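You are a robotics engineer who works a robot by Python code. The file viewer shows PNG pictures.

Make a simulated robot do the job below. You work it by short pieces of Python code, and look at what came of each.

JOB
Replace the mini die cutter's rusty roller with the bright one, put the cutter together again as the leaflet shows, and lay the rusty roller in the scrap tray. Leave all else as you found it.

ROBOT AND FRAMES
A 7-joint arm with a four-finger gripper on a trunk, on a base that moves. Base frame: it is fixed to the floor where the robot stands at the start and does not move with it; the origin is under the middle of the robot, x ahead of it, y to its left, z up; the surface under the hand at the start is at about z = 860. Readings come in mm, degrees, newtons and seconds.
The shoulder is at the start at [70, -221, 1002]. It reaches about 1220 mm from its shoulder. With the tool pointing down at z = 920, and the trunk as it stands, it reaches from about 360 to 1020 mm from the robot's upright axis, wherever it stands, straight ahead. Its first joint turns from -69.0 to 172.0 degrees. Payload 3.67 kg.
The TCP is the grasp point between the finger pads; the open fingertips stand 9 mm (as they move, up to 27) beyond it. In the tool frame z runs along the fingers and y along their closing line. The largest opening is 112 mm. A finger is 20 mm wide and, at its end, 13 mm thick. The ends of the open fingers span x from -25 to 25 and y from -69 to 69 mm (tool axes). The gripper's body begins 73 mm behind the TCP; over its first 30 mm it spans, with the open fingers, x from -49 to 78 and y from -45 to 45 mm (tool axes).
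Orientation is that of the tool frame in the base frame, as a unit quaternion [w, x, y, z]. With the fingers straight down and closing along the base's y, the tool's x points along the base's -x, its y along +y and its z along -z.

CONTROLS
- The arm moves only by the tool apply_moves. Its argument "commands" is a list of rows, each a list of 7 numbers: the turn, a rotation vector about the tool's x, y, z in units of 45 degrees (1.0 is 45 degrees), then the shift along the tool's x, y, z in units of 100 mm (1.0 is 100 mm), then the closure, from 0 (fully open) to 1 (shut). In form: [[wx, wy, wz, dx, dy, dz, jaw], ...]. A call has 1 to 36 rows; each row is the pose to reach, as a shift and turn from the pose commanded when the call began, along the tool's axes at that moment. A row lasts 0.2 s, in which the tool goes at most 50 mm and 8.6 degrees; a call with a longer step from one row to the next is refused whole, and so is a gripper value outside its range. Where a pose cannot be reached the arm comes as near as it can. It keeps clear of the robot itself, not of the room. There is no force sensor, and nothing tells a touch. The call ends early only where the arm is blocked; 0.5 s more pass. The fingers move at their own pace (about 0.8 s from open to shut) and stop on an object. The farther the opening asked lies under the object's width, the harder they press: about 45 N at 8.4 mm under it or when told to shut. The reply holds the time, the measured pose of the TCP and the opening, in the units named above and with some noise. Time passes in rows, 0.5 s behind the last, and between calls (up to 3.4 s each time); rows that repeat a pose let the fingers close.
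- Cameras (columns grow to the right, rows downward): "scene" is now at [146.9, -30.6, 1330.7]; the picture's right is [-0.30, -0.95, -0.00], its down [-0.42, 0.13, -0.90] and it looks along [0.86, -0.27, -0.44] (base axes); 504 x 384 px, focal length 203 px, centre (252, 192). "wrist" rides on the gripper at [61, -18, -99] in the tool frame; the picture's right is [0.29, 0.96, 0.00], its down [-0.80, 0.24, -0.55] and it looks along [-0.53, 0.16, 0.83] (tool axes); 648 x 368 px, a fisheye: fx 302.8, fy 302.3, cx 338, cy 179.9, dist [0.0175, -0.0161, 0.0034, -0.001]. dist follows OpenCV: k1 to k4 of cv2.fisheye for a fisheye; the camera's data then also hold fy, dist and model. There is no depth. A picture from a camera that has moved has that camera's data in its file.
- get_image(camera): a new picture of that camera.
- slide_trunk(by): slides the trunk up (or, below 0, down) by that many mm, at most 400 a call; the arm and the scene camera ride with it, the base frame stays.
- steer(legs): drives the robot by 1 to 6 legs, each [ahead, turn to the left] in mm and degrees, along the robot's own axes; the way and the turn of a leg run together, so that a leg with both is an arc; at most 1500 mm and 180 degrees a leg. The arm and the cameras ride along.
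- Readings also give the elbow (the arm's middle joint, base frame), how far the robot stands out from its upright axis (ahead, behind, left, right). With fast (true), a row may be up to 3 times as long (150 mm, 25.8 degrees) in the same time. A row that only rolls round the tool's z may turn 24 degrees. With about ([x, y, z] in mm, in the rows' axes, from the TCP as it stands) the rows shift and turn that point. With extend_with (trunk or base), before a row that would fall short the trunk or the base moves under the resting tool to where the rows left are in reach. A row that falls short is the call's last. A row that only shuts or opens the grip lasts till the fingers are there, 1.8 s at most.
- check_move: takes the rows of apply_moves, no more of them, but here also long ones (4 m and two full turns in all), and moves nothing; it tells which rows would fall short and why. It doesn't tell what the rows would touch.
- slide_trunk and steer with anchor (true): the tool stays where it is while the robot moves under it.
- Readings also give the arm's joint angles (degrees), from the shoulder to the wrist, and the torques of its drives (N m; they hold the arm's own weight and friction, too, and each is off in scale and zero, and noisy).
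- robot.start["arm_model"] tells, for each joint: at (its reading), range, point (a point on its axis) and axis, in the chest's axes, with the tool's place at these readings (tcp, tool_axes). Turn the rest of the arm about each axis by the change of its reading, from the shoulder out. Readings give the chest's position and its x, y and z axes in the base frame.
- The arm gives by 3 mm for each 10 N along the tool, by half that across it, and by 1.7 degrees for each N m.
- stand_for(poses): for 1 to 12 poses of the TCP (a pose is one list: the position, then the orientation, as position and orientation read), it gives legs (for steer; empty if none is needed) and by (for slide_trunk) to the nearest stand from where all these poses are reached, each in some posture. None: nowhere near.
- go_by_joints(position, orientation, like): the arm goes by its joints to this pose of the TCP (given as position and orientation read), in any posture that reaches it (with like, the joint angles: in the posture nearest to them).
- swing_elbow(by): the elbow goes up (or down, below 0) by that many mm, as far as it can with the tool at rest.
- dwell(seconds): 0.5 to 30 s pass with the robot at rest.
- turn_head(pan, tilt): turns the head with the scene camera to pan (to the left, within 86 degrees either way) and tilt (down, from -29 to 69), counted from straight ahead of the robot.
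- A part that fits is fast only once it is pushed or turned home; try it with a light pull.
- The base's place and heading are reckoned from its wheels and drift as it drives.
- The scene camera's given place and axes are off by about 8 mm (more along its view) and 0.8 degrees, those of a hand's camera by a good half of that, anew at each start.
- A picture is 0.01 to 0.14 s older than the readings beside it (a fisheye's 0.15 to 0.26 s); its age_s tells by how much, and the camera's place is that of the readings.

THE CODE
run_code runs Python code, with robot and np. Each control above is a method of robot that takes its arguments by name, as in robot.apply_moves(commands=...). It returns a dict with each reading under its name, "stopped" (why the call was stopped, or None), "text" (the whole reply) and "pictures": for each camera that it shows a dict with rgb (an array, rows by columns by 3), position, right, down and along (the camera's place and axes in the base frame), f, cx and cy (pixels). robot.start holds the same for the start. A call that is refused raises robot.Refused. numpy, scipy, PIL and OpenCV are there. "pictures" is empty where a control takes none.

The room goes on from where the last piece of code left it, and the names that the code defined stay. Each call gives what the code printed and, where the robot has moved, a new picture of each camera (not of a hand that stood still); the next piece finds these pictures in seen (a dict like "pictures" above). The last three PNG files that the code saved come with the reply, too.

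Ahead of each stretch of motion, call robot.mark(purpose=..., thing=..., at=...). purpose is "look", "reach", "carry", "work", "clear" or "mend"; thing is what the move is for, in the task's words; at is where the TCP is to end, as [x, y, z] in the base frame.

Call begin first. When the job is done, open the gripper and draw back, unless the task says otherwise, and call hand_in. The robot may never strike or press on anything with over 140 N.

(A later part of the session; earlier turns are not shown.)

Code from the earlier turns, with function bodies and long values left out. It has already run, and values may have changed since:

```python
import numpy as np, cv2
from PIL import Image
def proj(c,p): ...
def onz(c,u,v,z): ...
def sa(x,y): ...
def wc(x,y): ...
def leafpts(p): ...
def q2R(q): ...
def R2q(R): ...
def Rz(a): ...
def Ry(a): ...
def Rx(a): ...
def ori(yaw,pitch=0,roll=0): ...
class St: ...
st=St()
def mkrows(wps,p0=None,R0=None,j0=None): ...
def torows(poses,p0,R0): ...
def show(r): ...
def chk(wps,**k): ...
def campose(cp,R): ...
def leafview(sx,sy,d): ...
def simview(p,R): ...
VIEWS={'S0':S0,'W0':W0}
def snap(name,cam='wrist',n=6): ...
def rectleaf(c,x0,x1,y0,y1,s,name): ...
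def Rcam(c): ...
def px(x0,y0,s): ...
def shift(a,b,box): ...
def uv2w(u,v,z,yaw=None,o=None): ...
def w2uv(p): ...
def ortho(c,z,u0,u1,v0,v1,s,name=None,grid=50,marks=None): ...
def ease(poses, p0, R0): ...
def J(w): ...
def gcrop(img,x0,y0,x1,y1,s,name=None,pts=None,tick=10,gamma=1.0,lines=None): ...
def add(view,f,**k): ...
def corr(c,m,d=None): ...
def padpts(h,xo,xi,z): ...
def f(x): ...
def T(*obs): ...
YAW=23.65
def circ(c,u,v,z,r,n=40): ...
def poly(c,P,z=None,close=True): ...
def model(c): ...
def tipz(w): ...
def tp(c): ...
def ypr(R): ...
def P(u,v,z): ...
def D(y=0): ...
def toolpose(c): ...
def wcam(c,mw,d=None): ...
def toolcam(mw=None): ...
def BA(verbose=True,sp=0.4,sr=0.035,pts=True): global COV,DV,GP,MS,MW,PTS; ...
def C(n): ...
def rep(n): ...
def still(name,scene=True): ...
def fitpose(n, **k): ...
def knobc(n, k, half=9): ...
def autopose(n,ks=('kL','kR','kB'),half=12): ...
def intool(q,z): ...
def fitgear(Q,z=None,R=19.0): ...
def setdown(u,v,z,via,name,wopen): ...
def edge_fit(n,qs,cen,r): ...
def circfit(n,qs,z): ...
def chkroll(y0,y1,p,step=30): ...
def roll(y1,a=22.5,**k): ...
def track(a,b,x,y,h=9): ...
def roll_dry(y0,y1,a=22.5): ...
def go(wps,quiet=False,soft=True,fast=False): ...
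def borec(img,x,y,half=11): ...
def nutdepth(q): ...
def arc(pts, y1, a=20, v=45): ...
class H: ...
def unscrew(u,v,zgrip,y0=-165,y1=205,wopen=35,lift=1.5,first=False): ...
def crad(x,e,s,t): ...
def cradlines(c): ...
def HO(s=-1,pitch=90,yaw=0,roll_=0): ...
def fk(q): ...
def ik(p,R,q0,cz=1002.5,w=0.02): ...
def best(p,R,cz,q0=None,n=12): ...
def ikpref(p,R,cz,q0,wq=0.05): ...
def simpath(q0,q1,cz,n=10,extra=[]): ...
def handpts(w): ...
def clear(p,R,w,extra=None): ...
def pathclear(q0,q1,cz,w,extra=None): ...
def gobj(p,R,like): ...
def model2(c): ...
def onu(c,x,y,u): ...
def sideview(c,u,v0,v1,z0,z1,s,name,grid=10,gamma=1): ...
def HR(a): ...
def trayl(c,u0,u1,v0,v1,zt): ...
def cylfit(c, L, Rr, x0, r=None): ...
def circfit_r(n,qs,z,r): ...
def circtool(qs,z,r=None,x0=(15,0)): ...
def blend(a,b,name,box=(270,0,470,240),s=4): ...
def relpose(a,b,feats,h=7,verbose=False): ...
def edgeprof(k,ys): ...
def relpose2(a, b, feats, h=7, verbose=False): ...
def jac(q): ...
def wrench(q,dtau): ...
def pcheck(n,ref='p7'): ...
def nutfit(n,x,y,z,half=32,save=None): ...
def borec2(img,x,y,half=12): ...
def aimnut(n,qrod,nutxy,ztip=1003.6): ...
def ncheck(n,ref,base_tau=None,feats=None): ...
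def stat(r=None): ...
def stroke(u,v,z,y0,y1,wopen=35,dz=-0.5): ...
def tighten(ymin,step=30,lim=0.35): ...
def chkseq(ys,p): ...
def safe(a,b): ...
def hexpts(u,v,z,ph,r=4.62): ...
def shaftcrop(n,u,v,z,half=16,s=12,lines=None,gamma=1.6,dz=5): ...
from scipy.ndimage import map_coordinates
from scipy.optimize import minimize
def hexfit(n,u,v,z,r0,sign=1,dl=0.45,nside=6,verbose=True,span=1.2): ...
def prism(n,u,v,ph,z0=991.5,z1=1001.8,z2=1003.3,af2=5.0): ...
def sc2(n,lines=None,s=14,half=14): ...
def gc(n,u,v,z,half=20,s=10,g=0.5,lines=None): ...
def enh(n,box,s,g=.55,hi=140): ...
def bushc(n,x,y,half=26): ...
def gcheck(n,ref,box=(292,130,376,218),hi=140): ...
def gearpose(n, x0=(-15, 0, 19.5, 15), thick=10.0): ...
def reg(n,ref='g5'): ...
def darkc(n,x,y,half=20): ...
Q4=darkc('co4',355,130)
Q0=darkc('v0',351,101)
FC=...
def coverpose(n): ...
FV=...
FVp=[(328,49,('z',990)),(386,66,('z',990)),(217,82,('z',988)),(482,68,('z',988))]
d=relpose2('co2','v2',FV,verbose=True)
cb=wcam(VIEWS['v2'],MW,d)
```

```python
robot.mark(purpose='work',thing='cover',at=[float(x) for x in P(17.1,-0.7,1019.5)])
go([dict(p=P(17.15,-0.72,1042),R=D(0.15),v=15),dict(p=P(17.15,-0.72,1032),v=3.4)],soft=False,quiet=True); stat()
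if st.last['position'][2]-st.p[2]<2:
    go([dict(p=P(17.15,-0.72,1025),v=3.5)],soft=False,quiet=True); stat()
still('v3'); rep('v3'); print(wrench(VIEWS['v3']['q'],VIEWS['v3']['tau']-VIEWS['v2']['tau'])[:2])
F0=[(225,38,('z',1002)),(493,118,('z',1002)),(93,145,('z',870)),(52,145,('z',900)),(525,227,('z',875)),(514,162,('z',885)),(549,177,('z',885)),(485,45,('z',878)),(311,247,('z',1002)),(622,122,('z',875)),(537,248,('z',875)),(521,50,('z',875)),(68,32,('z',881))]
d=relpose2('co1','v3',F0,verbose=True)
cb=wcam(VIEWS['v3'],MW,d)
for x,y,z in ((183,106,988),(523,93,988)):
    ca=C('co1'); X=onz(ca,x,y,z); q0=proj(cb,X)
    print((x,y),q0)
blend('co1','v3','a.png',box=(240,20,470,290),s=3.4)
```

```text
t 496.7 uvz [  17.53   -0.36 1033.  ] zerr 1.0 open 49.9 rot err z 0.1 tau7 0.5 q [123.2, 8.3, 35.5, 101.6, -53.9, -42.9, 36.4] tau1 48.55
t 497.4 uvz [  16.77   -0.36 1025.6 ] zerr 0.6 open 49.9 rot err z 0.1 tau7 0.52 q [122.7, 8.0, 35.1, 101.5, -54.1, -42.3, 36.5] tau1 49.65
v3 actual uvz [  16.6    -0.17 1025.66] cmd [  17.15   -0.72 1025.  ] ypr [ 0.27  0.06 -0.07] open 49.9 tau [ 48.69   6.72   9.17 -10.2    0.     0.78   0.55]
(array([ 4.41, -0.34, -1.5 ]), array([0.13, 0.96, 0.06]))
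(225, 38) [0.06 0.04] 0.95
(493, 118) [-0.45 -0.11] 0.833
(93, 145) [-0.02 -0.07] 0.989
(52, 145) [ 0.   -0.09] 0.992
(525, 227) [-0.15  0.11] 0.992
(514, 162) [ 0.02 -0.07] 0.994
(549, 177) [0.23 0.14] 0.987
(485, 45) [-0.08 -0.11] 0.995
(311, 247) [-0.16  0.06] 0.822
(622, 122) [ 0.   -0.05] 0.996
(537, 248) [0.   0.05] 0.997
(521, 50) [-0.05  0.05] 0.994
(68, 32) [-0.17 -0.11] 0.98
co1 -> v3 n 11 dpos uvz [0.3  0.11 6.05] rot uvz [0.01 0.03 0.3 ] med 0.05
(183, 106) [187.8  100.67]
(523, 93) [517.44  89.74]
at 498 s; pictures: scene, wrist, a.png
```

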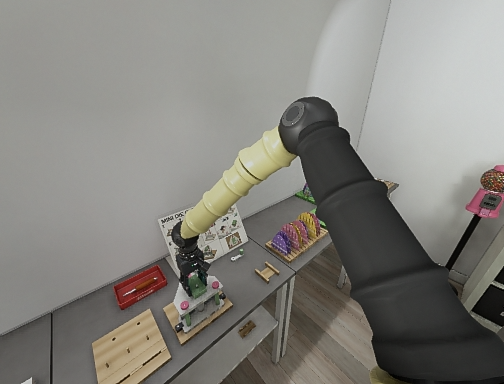

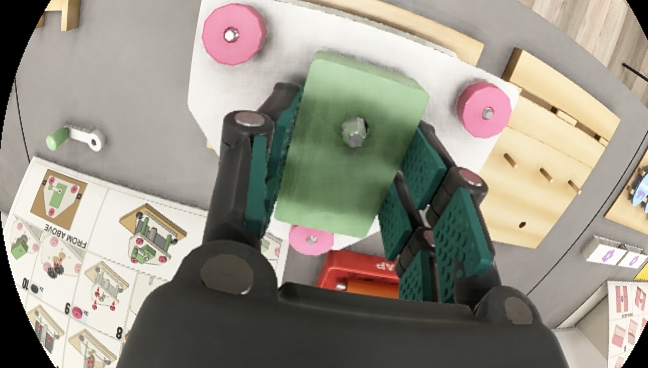

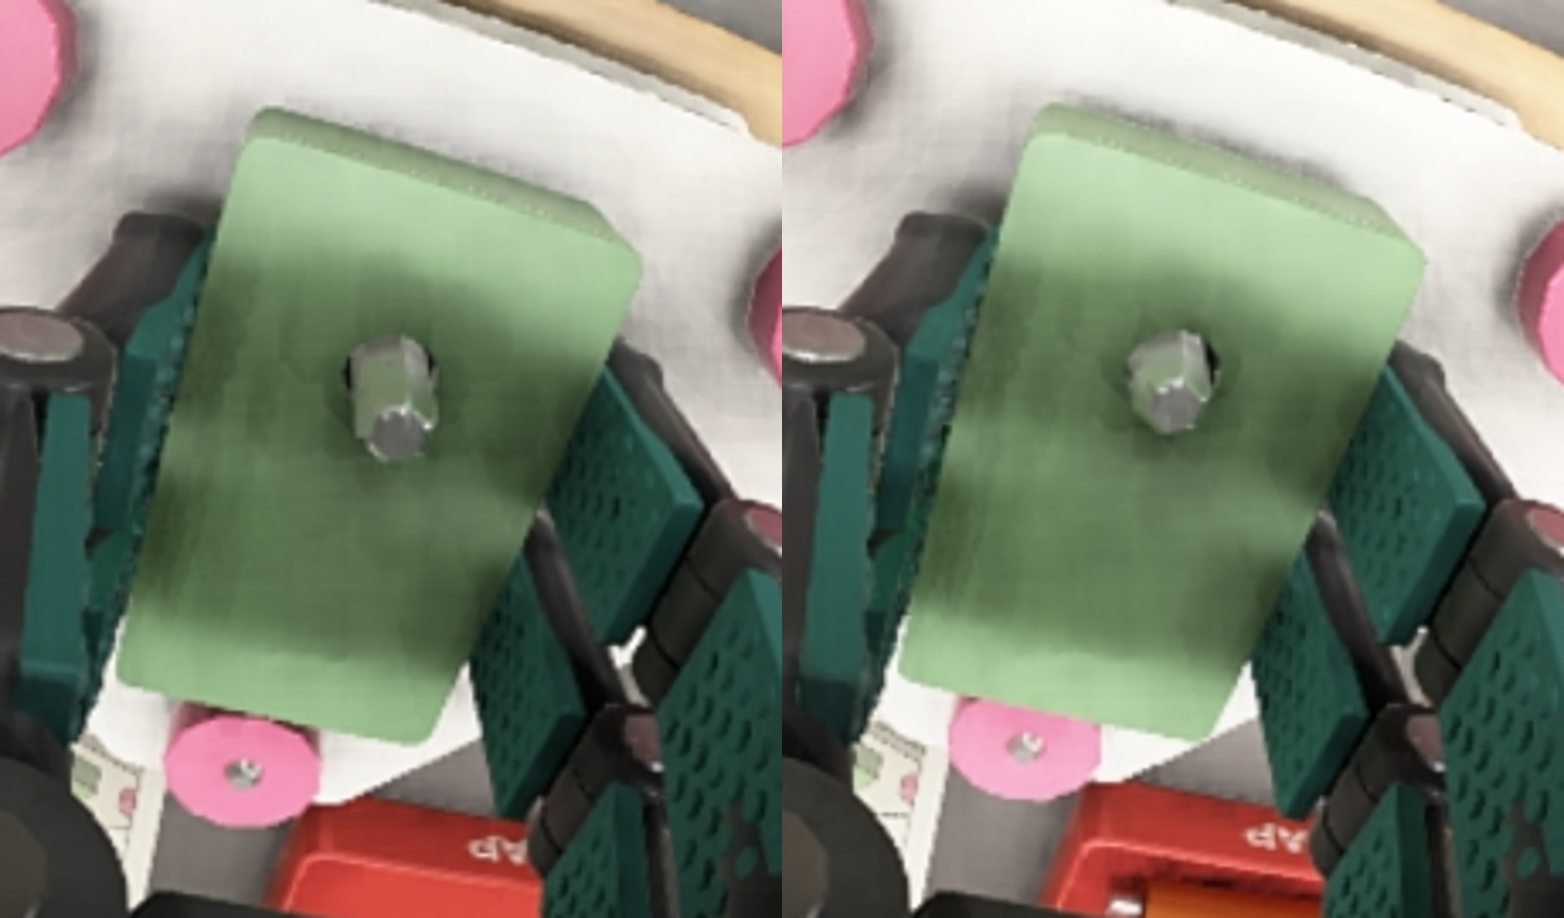

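```python
go([dict(p=P(17.75,-0.55,1023.5),R=D(-0.15)),dict(p=P(17.75,-0.55,1017.5),v=2)],soft=False,quiet=True); stat()
def vcheck(n):
    still(n); rep(n); print(wrench(VIEWS[n]['q'],VIEWS[n]['tau']-VIEWS['v3']['tau'])[:2]); relpose2('co1',n,F0)
    for nm,(x,y) in dict(c1=(316,62),c2=(426,96),c3=(276,219),c4=(364,237)).items():
        try: q,cc=track(VIEWS['co1']['rgb'],VIEWS[n]['rgb'],x,y,5); print(nm,np.round(q-[x,y],2),round(cc,2),end=' | ')
        except Exception: pass
    blend('co1',n,'a.png',box=(240,20,470,290),s=3.4)
vcheck('v4')
```

```text
t 498.9 uvz [  16.38   -0.73 1019.2 ] zerr 1.7 open 49.9 rot err z -0.07 tau7 0.55 q [122.3, 7.8, 34.8, 101.3, -54.0, -41.8, 36.8] tau1 46.17
v4 actual uvz [  16.33   -0.54 1019.19] cmd [  17.75   -0.55 1017.5 ] ypr [-0.21  0.16  0.22] open 49.9 tau [ 47.19   6.6    7.21 -10.62  -0.36   0.72   0.53]
(array([-1.59,  1.51,  3.58]), array([ 0.15, -0.08, -0.02]))
co1 -> v4 n 11 dpos uvz [0.91 0.1  0.29] rot uvz [ 0.24 -0.02 -0.13] med 0.04
c1 [ 1.49 -1.62] 0.94 | c2 [ 0.2  -0.79] 0.96 | c3 [ 0.52 -1.07] 0.97 | c4 [-0.23 -1.01] 0.99 |
at 499 s; pictures: scene, wrist, a.png
```

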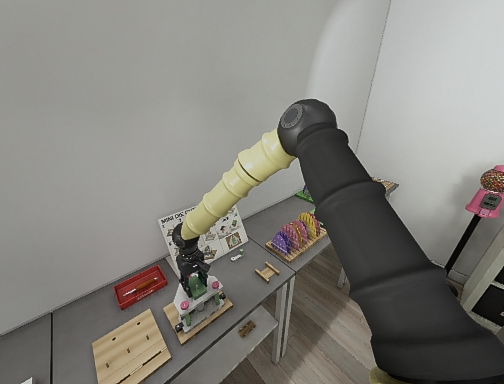

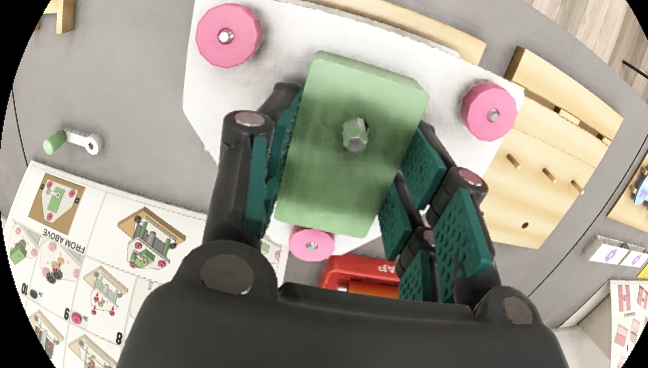

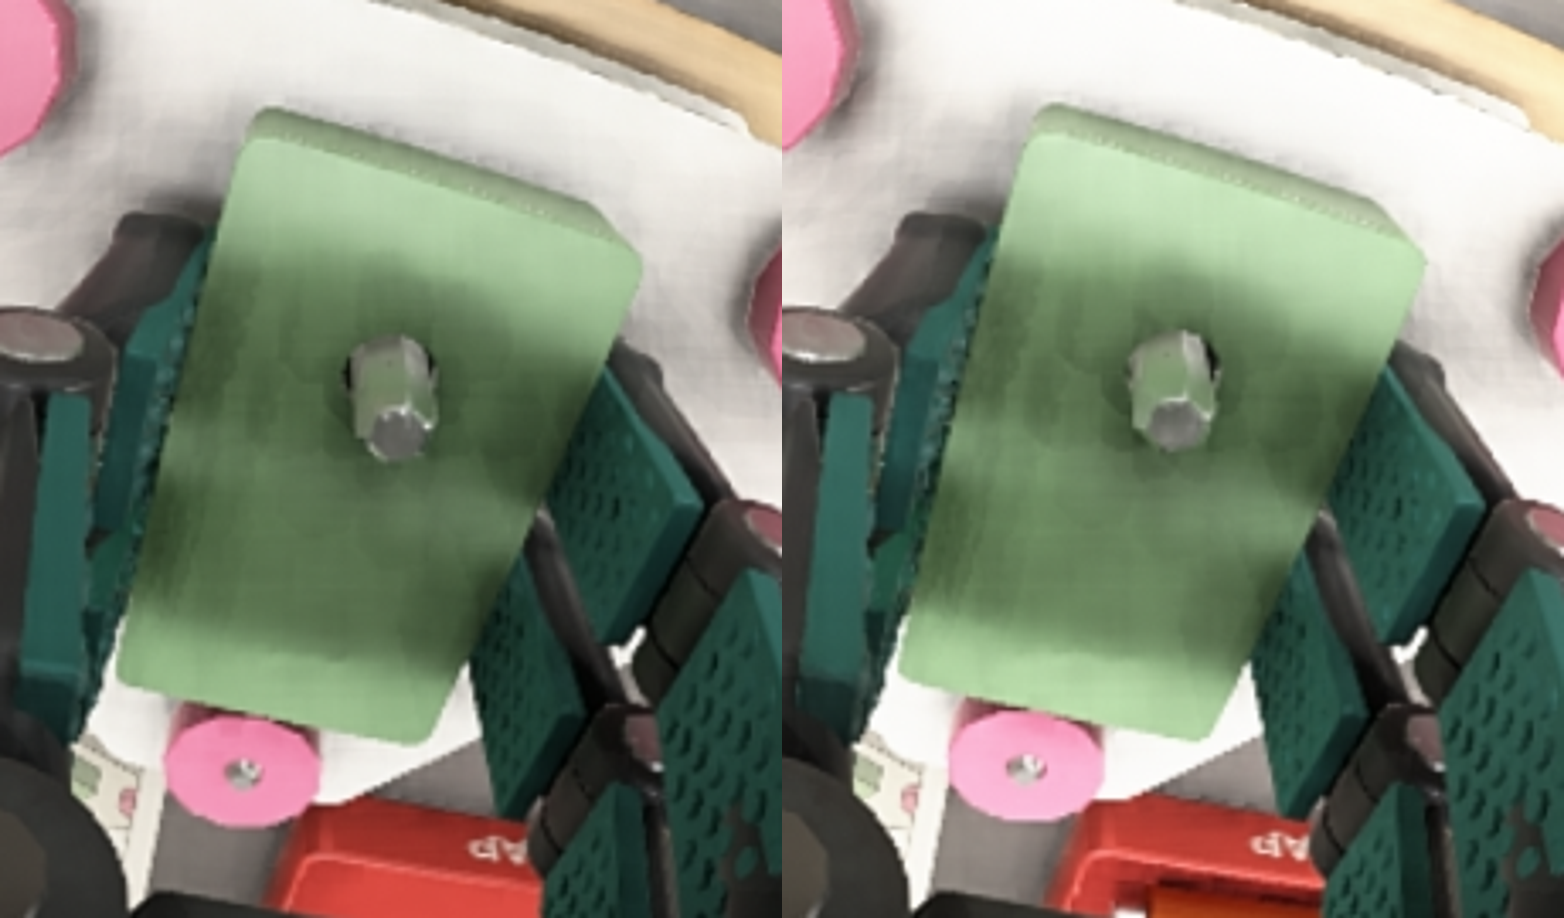

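```python
go([dict(p=P(17.6,-0.5,1011.5),v=3)],soft=False,quiet=True); stat()
snap('v5'); print(wrench(np.array(st.last['joint angles']),np.array(st.last['joint torques'])-VIEWS['v3']['tau'])[:2]); relpose2('co1','v5',F0)
go([dict(p=P(17.6,-0.5,1020.8),v=4.7)],soft=False,quiet=True); stat()
vcheck('v6')
```

```text
t 500.2 uvz [  16.29   -0.69 1019.2 ] zerr 7.7 open 49.9 rot err z -0.07 tau7 0.56 q [122.2, 7.8, 34.8, 101.2, -54.0, -41.8, 36.7] tau1 36.77
(array([-2.7 , -0.33, 20.12]), array([-0.1 , -0.04,  0.01]))
co1 -> v5 n 11 dpos uvz [0.9  0.13 0.29] rot uvz [ 0.23 -0.03 -0.14] med 0.04
t 500.9 uvz [  16.38   -0.73 1019.2 ] zerr -1.6 open 49.9 rot err z -0.07 tau7 0.63 q [122.5, 7.7, 34.7, 101.4, -53.8, -41.7, 36.7] tau1 52.38
v6 actual uvz [  16.32   -0.54 1019.19] cmd [  17.6   -0.5 1020.8] ypr [-0.21  0.14  0.21] open 49.9 tau [ 52.11   6.96  10.91 -13.06  -0.27   1.31   0.53]
(array([-4.15, -0.36, -3.78]), array([ 0.08, -0.26, -0.02]))
co1 -> v6 n 11 dpos uvz [0.93 0.11 0.31] rot uvz [ 0.24  0.01 -0.13] med 0.03
c1 [ 1.36 -1.59] 0.94 | c2 [ 0.17 -0.91] 0.97 | c3 [ 0.48 -1.04] 0.97 | c4 [-0.21 -0.91] 0.99 |
at 501 s; pictures: scene, wrist, a.png
```

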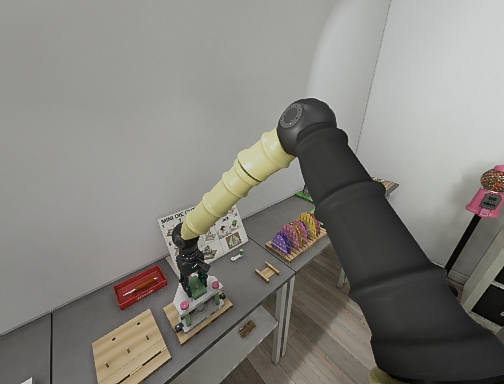

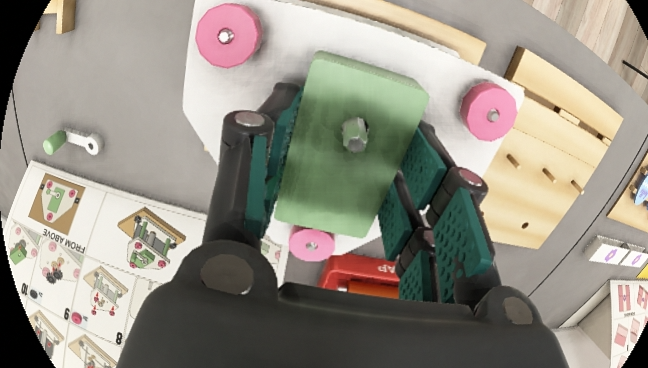

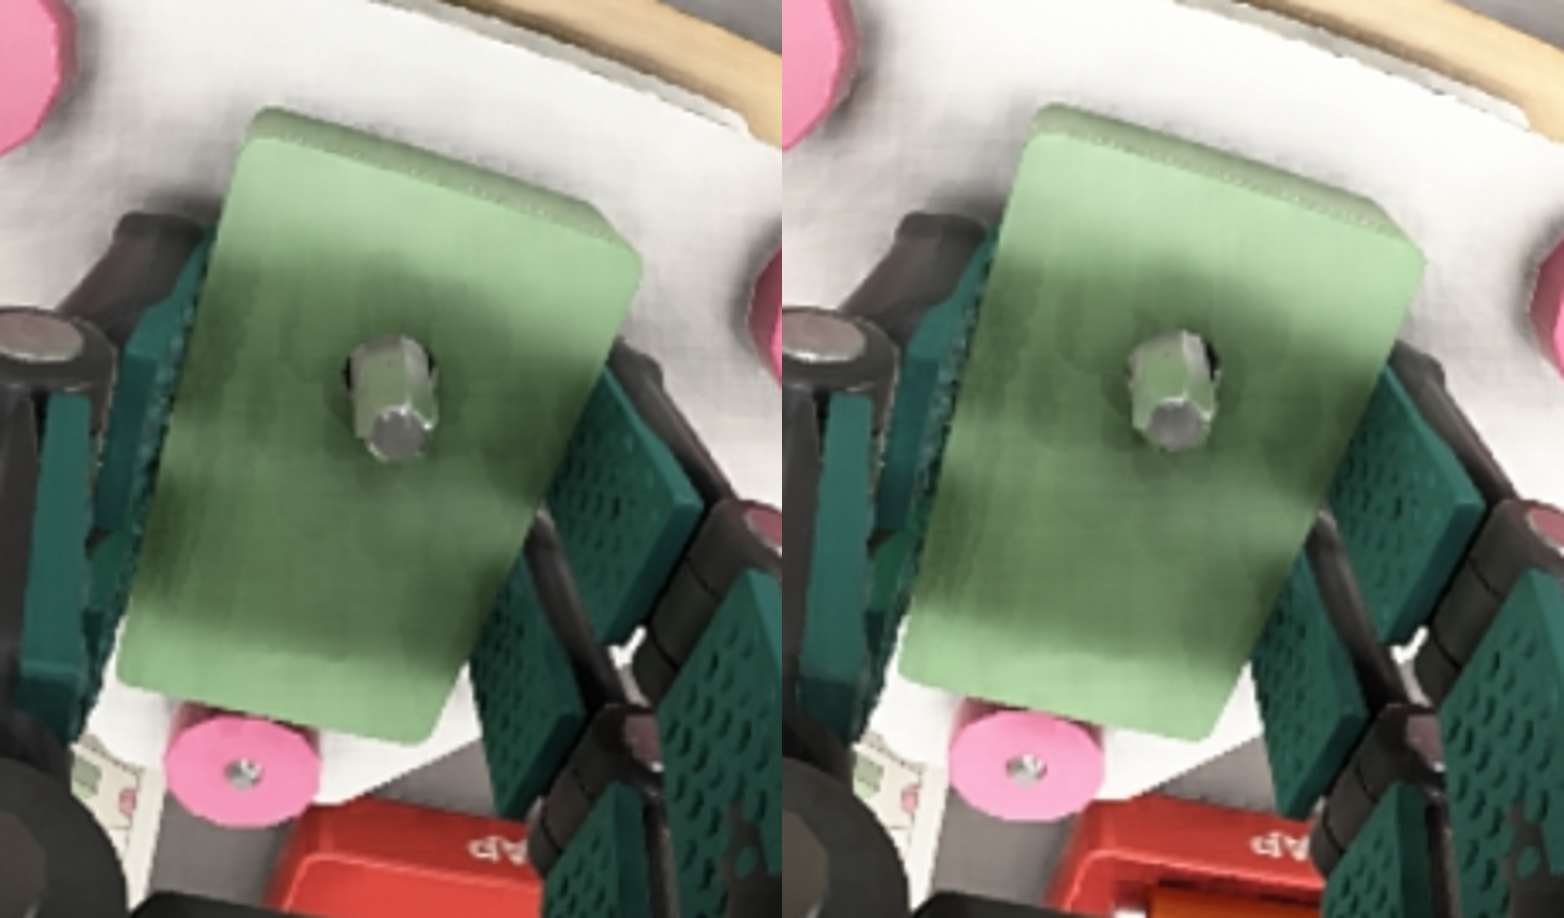

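```python
def ringfit(n,u,v,z,r0,sign,chan,dl=.45,angs=None,span=1.5):
    im=VIEWS[n]['rgb'].astype(float); g={'L':im.mean(2),'Y':(im[...,0]-im[...,2])/(im[...,0]+20)*200}[chan]; c=C(n)
    A=np.radians(np.arange(0,360,10) if angs is None else angs)
    def score(x):
        o=[]
        for d in (-dl,dl):
            W=P(0,0,z)+np.c_[x[0]+(x[2]+d)*np.cos(A),x[1]+(x[2]+d)*np.sin(A),0*A]@Rz(YAW).T; q=proj(c,W); o.append(map_coordinates(g,[q[:,1],q[:,0]],order=3,mode='nearest',prefilter=False))
        e=sign*(o[0]-o[1]); return -np.mean(np.sign(e)*np.sqrt(np.abs(e)))
    x0=min([[u+a,v+b,r0] for a in np.linspace(-span,span,7) for b in np.linspace(-span,span,7)],key=score)
    s=minimize(score,x0,method='Nelder-Mead',options=dict(initial_simplex=np.r_[[x0],np.array(x0)+np.diag([.3,.3,.2])],xatol=.01,fatol=.001)); return s.x,-s.fun
for n in ['g2','g4','g6','k0','k4','k7','k8','m9','m9b','m21','m22','m24','q2','q3','q10','q13']:
    b,sb=ringfit(n,-.2,-.4,989.5,12.1,1,'Y',span=2.5)
    out=[]
    for sv in (-18.6,18.6):
        q=proj(C(n),P(-18.9,sv,989))
        if 8<q[1]<150:
            s_,ss=ringfit(n,-18.9+b[0]+.2,sv+b[1]+.3,988.3,2.9,-1,'L',dl=.4); out.append((sv,np.round(b[:2]-s_[:2]-[18.7,-sv],2),round(s_[2],1),round(ss,1)))
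    print(n,np.round(b,2),round(sb,1),out)
```

```text
g2 [-0.93 -1.28 12.28] 5.6 [(-18.6, array([2.63, 1.58]), np.float64(4.0), np.float64(4.0)), (18.6, array([1.85, 1.51]), np.float64(1.8), np.float64(3.4))]
g4 [ 0.14 -0.55 12.14] 6.0 [(-18.6, array([ 0.31, -0.06]), np.float64(3.1), np.float64(5.2)), (18.6, array([ 0.25, -0.07]), np.float64(3.1), np.float64(5.5))]
g6 [-0.04 -0.42 12.13] 6.1 [(-18.6, array([0.33, 0.05]), np.float64(3.0), np.float64(5.8)), (18.6, array([0.36, 0.06]), np.float64(3.1), np.float64(5.8))]
k0 [ 3.13 -3.69 10.82] -0.1 [(-18.6, array([-1.34,  2.01]), np.float64(3.0), np.float64(4.2))]
k4 [-0.92 -0.93 12.25] 6.4 [(-18.6, array([-0.41, -0.11]), np.float64(3.1), np.float64(5.4)), (18.6, array([-0.53,  1.49]), np.float64(2.4), np.float64(2.5))]
k7 [-1.55 -0.08 12.27] 6.5 [(-18.6, array([-0.5 , -0.01]), np.float64(3.0), np.float64(6.0)), (18.6, array([-0.84,  0.72]), np.float64(2.8), np.float64(5.1))]
k8 [-0.62 -0.87 12.27] 6.3 [(-18.6, array([-0.2 ,  0.08]), np.float64(3.1), np.float64(6.7)), (18.6, array([-0.8 ,  0.65]), np.float64(2.8), np.float64(5.2))]
m9 [-1.13  0.25 12.38] 5.4 [(-18.6, array([-0.81, -0.93]), np.float64(3.3), np.float64(6.1)), (18.6, array([-0.88, -0.83]), np.float64(3.2), np.float64(6.6))]
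m9b [-0.13 -1.3  12.44] 4.4 [(-18.6, array([-0.8 , -1.05]), np.float64(3.3), np.float64(5.9)), (18.6, array([-0.93, -0.89]), np.float64(3.1), np.float64(6.3))]
m21 [-1.11 -0.53 12.45] 5.4 [(-18.6, array([-0.56, -0.35]), np.float64(3.2), np.float64(5.9)), (18.6, array([-0.56, -0.46]), np.float64(3.2), np.float64(5.7))]
m22 [ 0.56 -0.49 12.29] 5.8 [(-18.6, array([-0.91, -0.51]), np.float64(3.1), np.float64(5.7)), (18.6, array([-0.87, -0.3 ]), np.float64(3.2), np.float64(5.7))]
m24 [-0.61 -0.63 12.32] 6.1 [(-18.6, array([-0.79, -0.38]), np.float64(3.1), np.float64(6.1)), (18.6, array([-0.72, -0.47]), np.float64(3.3), np.float64(5.8))]
q2 [ 0.1  -0.05 12.2 ] 6.0 [(-18.6, array([-0.31, -0.43]), np.float64(3.0), np.float64(5.0)), (18.6, array([-0.38, -0.55]), np.float64(3.2), np.float64(4.9))]
q3 [ 0.04 -0.59 12.23] 6.3 [(-18.6, array([-0.23, -0.49]), np.float64(3.1), np.float64(6.1)), (18.6, array([-0.37, -0.47]), np.float64(3.2), np.float64(5.5))]
q10 [ 0.56  0.67 12.2 ] 6.0 [(-18.6, array([-0.34, -0.33]), np.float64(3.1), np.float64(5.0)), (18.6, array([-0.4 , -0.47]), np.float64(3.2), np.float64(5.2))]
q13 [-0.59  0.21 12.12] 5.5 [(-18.6, array([ 3.69, -0.07]), np.float64(2.4), np.float64(4.7)), (18.6, array([-0.62, -0.47]), np.float64(3.2), np.float64(4.7))]
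at 501 s; pictures: none, as the robot has not moved
```

```python
for n in ['m2','m3','m4','m5','m6','m7','m8']:
    b,sb=ringfit(n,33.5,-.4,989.5,12.1,1,'Y',span=2.5); out=[]
    for sv in (-18.6,18.6):
        s_,ss=ringfit(n,51.2+b[0]-33.5,sv+b[1]+.3,989.0,2.9,-1,'L',dl=.4); out.append((sv,np.round(b[:2]-s_[:2]-[-17.7,-sv],2),round(s_[2],1),round(ss,1)))
    print(n,np.round(b,2),round(sb,1),out)
FS=[(252,24,('z',1002)),(459,86,('z',1002)),(166,121,('z',877)),(113,128,('z',870)),(72,128,('z',900)),(510,204,('z',875)),(495,140,('z',885)),(178,165,('z',877)),(528,152,('z',885)),(463,36,('z',878)),(100,22,('z',881)),(598,103,('z',875))]
DV['q2']=relpose2('g6','q2',FS)
for n in ['g6','q2']:
    f,_=ringfit(n,-.2,-.4,989.5,12.1,1,'Y',span=2); r,_=ringfit(n,33.5,-.4,989.5,12.1,1,'Y',span=2,angs=np.arange(90,300,8))
    s1,_=ringfit(n,-18.9,-18.9,988.3,2.9,-1,'L',dl=.4); s2,_=ringfit(n,-18.9,18.3,988.3,2.9,-1,'L',dl=.4)
    print(n,'front',f,'rear',r,'studs',s1,s2)
del DV['q2']
Image.fromarray(np.concatenate([enh(k,(80,40,150,120),11,hi=255,g=.8) for k in ('h4','p2')],1)).save('a.png')
Image.fromarray(np.concatenate([enh(k,(170,50,240,130),11,hi=255,g=.8) for k in ('h1','p12')],1)).save('b.png')
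```

```text
m2 [33.01 -0.6  12.53] 5.7 [(-18.6, array([-0.45, -3.16]), np.float64(2.2), np.float64(5.3)), (18.6, array([-0.21, -3.44]), np.float64(1.4), np.float64(4.5))]
m3 [33.85 -2.7  11.38] 4.2 [(-18.6, array([ 0.36, -5.03]), np.float64(2.5), np.float64(5.3)), (18.6, array([ 0.43, -3.94]), np.float64(3.0), np.float64(4.7))]
m4 [35.07 -2.27 11.69] 5.1 [(-18.6, array([ 0.15, -4.81]), np.float64(2.7), np.float64(5.5)), (18.6, array([1.88, 1.16]), np.float64(2.7), np.float64(0.2))]
m5 [33.92  0.45 12.77] 4.9 [(-18.6, array([-0.62, -2.26]), np.float64(2.8), np.float64(5.5)), (18.6, array([-0.59, -1.73]), np.float64(3.0), np.float64(4.9))]
m6 [35.13 -2.67 11.71] 5.0 [(-18.6, array([ 0.09, -4.98]), np.float64(2.8), np.float64(6.4)), (18.6, array([ 0.97, -0.89]), np.float64(0.7), np.float64(2.4))]
m7 [33.33  1.38 12.86] 5.1 [(-18.6, array([-0.59, -2.45]), np.float64(2.9), np.float64(6.3)), (18.6, array([-0.34, -2.1 ]), np.float64(2.7), np.float64(5.7))]
m8 [33.28  1.24 12.81] 5.2 [(-18.6, array([-0.67, -2.34]), np.float64(2.8), np.float64(6.0)), (18.6, array([-0.46, -1.88]), np.float64(2.9), np.float64(5.7))]
g6 -> q2 n 12 dpos uvz [-0.33  0.53  1.03] rot uvz [ 0.15  0.15 -0.01] med 0.03
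g6 front [-0.04 -0.42 12.13] rear [32.81 -0.37 11.83] studs [-19.07 -19.07   3.01] [-19.09  18.11   3.16]
q2 front [-0.33 -0.62 12.16] rear [33.09 -0.72 11.95] studs [-18.62 -18.77   2.99] [-18.64  18.43   3.16]
at 501 s; pictures: a.png, b.png
```

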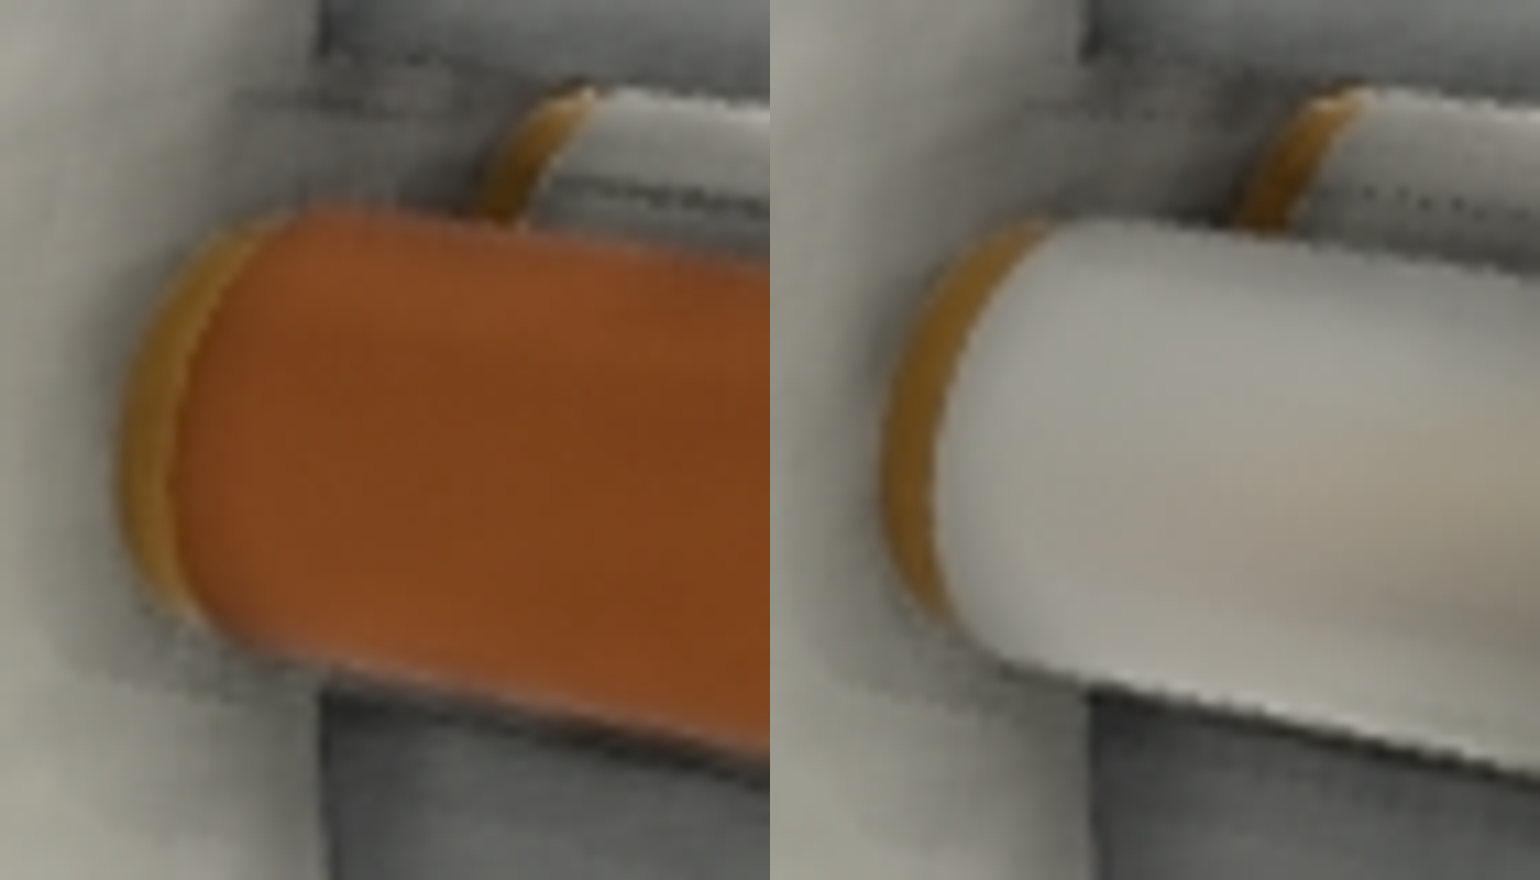

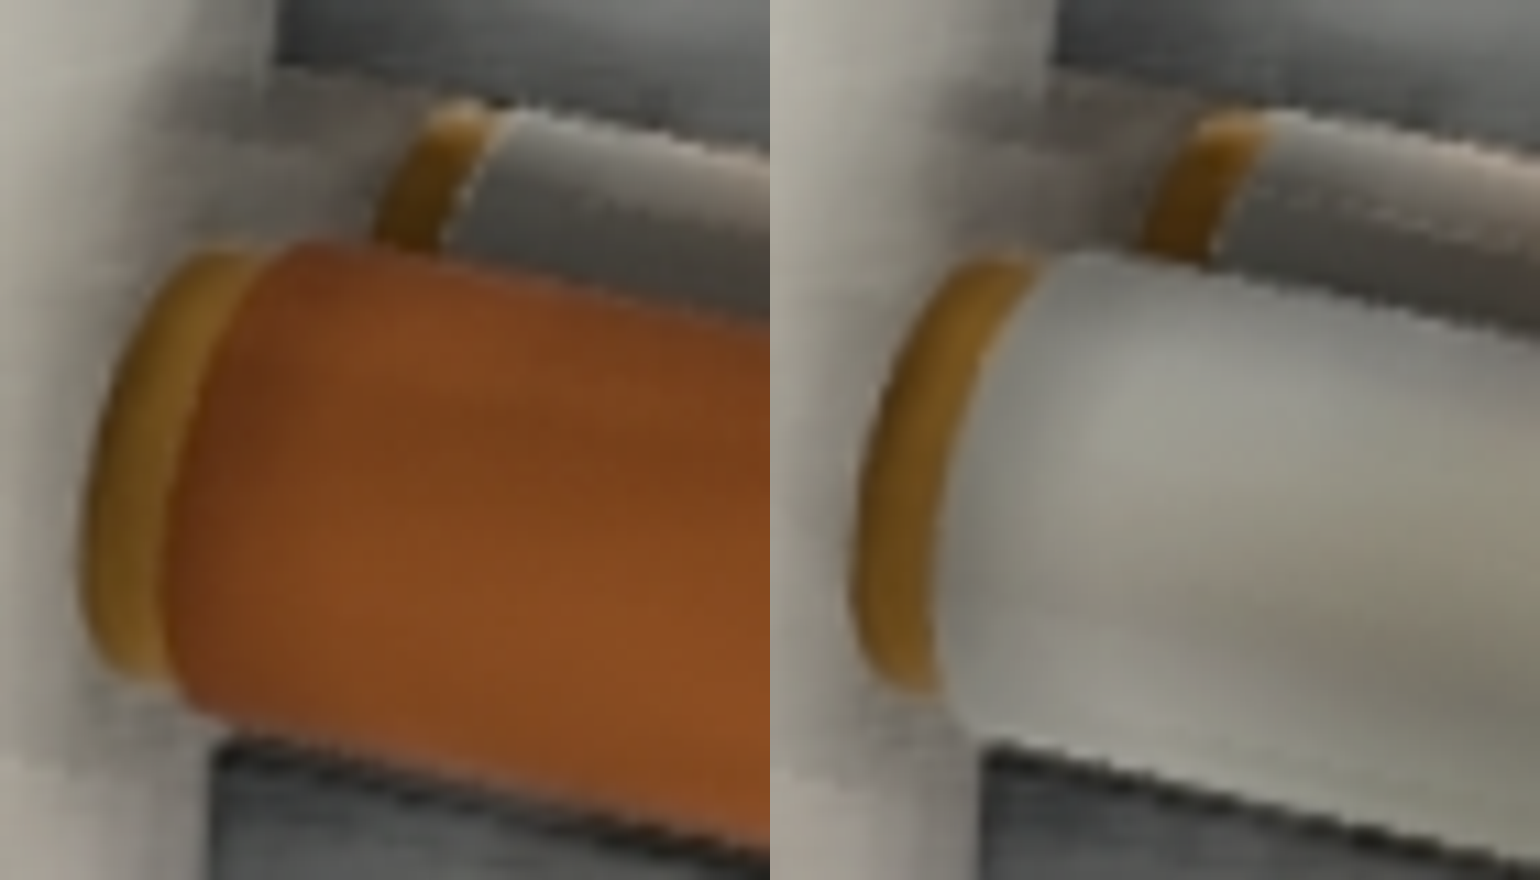

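```python
for k in ['cr0','cr1','cr2','cr3','cr4']: rep(k)
Image.fromarray(np.concatenate([np.array(gcrop(VIEWS[k]['rgb'],270,0,430,230,3.3)) for k in ('cr0','cr1','cr2')],1)).save('a.png')
Image.fromarray(np.concatenate([np.array(gcrop(VIEWS[k]['rgb'],270,0,430,230,4.5)) for k in ('cr3','cr4')],1)).save('b.png')
Image.fromarray(VIEWS['cr2']['rgb']).resize((1296,736),Image.BICUBIC).save('c.png')
```

```text
cr0 actual uvz [   0.92   -1.22 1037.63] cmd [  -0.    -0.6 1038.5] ypr [90.06  0.15  0.04] open 43.8 tau [ 40.26   5.43   8.83 -16.19  -0.1    0.9    0.51]
cr1 actual uvz [   0.67   -1.53 1038.31] cmd [  -0.7   -0.3 1038.7] ypr [90.02  0.08  0.21] open 21.4 tau [ 40.38   4.9    9.07 -16.08  -0.09   0.85   0.52]
cr2 actual uvz [  -0.26   -1.2  1070.78] cmd [  -0.7   -0.3 1072. ] ypr [90.04  0.14  0.16] open 21.4 tau [ 39.99   4.51   8.48 -16.27  -0.15   0.84   0.55]
cr3 actual uvz [ 144.63 -265.14  889.35] cmd [ 145. -265.  890.] ypr [90.    0.1   0.15] open 21.4 tau [ 57.07  -0.19   9.9  -14.98  -0.21   0.87   0.5 ]
cr4 actual uvz [ 144.66 -265.58  888.95] cmd [ 145. -265.  890.] ypr [90.    0.09  0.18] open None tau None
at 501 s; pictures: a.png, b.png, c.png
```

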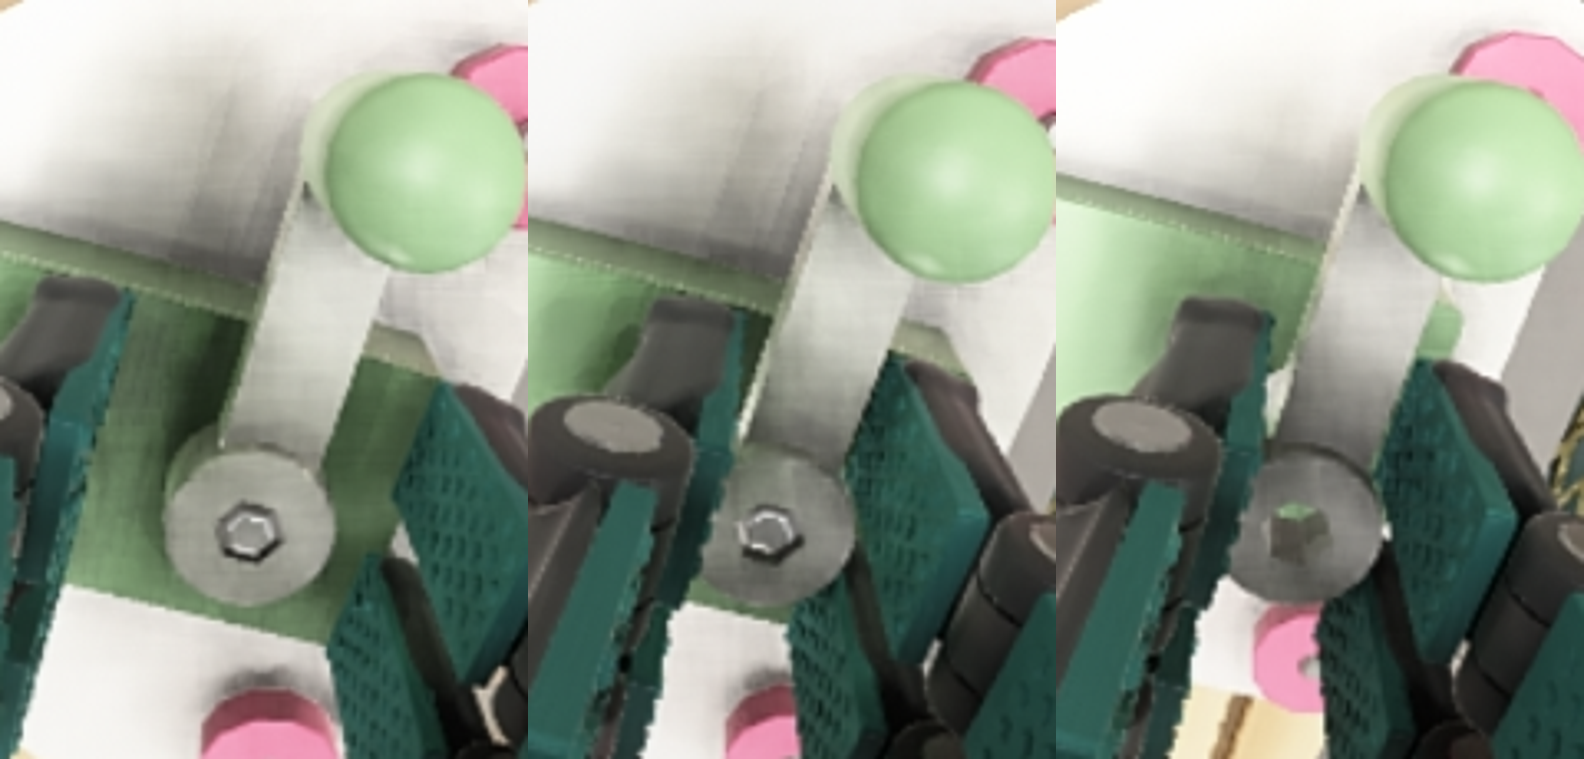

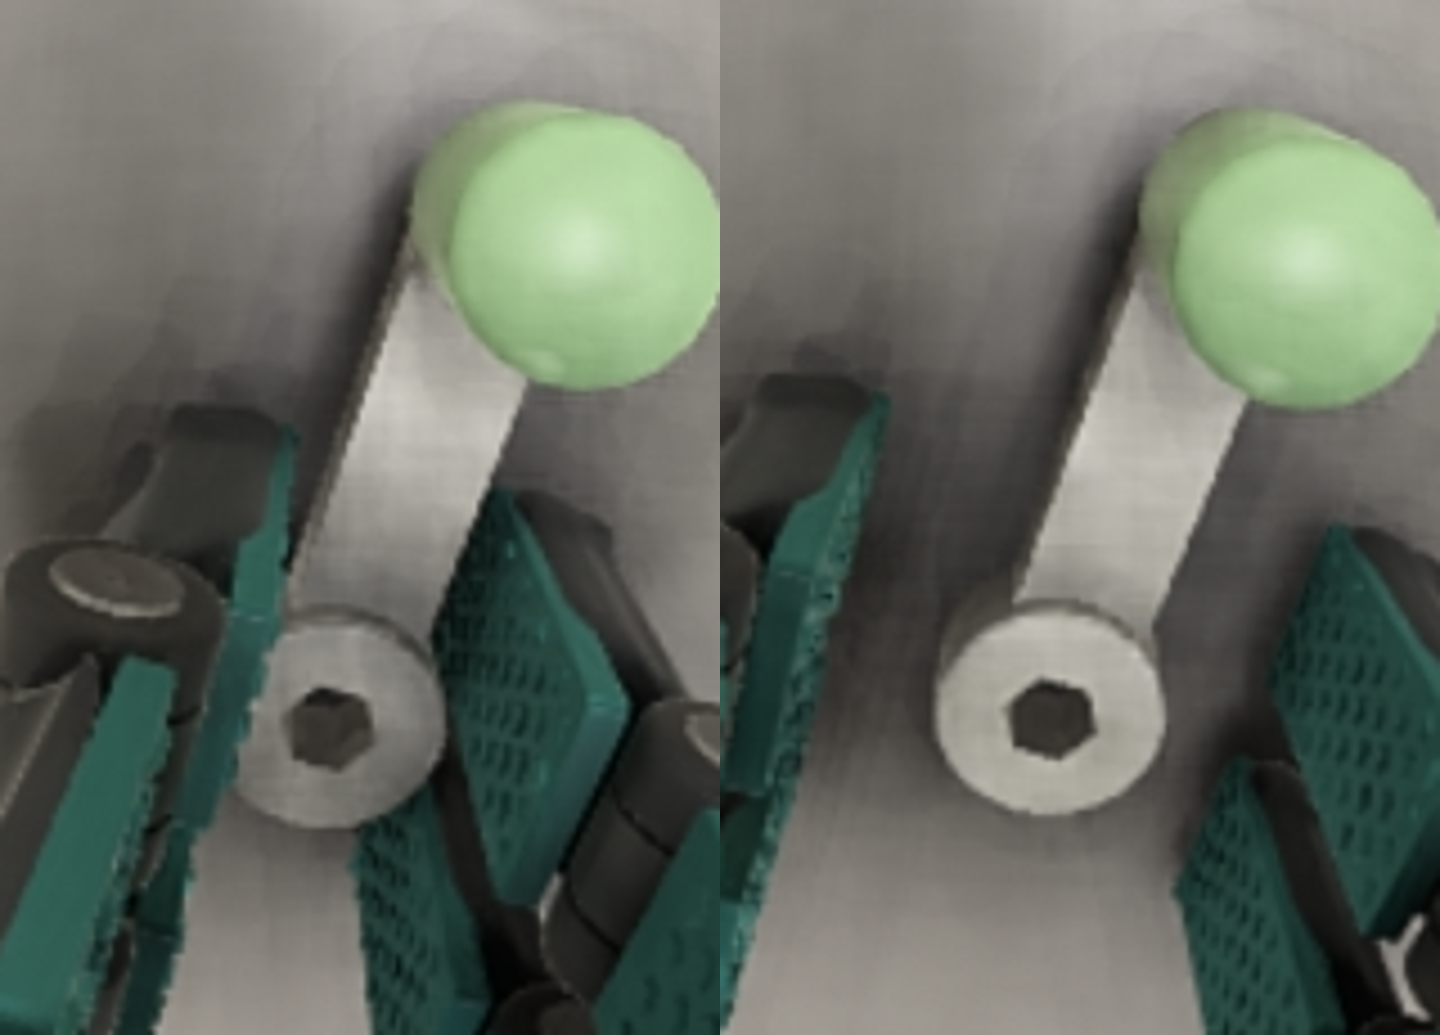

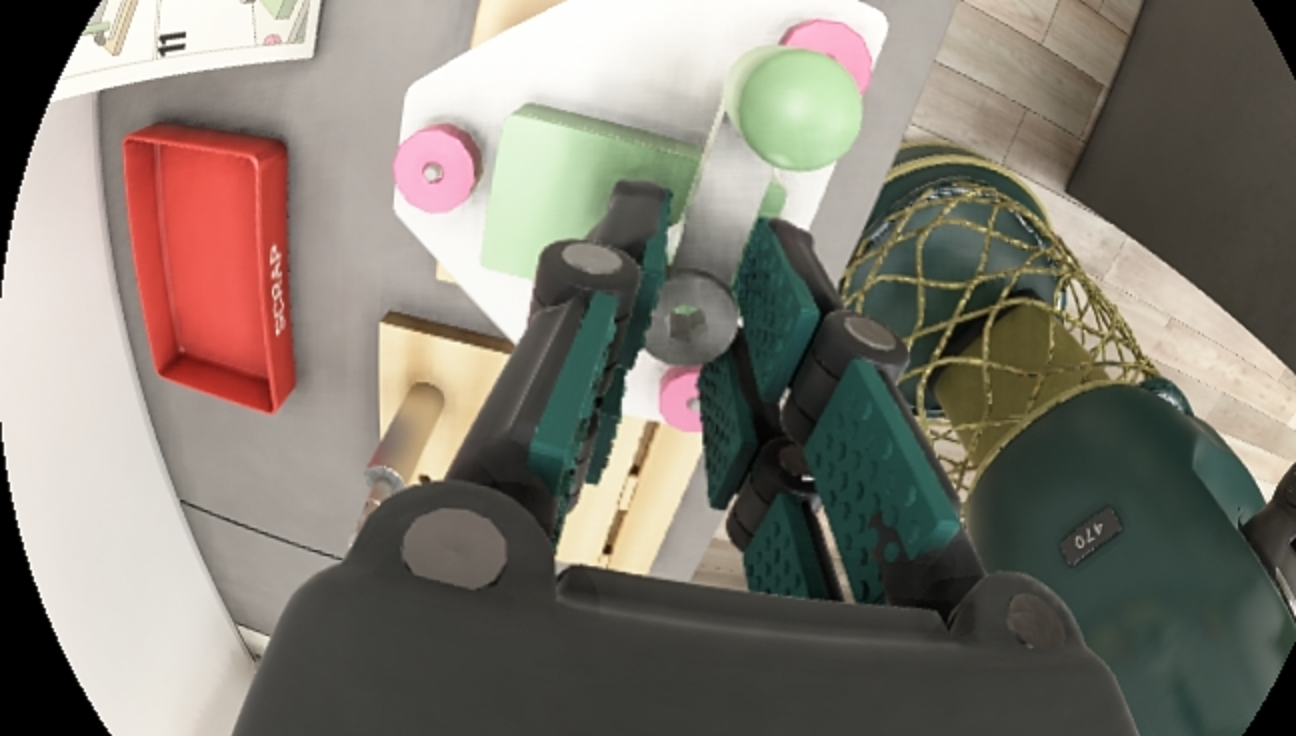

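```python
Image.fromarray(np.concatenate([np.array(gcrop(VIEWS[k]['rgb'],350,10,445,105,8)) for k in ('cr3','cr4')],1)).save('a.png')
Image.fromarray(np.concatenate([np.array(gcrop(VIEWS[k]['rgb'],310,125,380,195,11)) for k in ('cr3','cr4')],1)).save('b.png')
q=proj(C('v0'),P(145,-290,880)); print(q)
Image.fromarray(np.concatenate([np.array(gcrop(VIEWS['v0']['rgb'],75,60,225,140,10)),np.array(gcrop(VIEWS['q11']['rgb'],85,180,235,260,10))],0)).save('c.png')
```

```text
[152.99 108.83]
at 501 s; pictures: a.png, b.png, c.png
```

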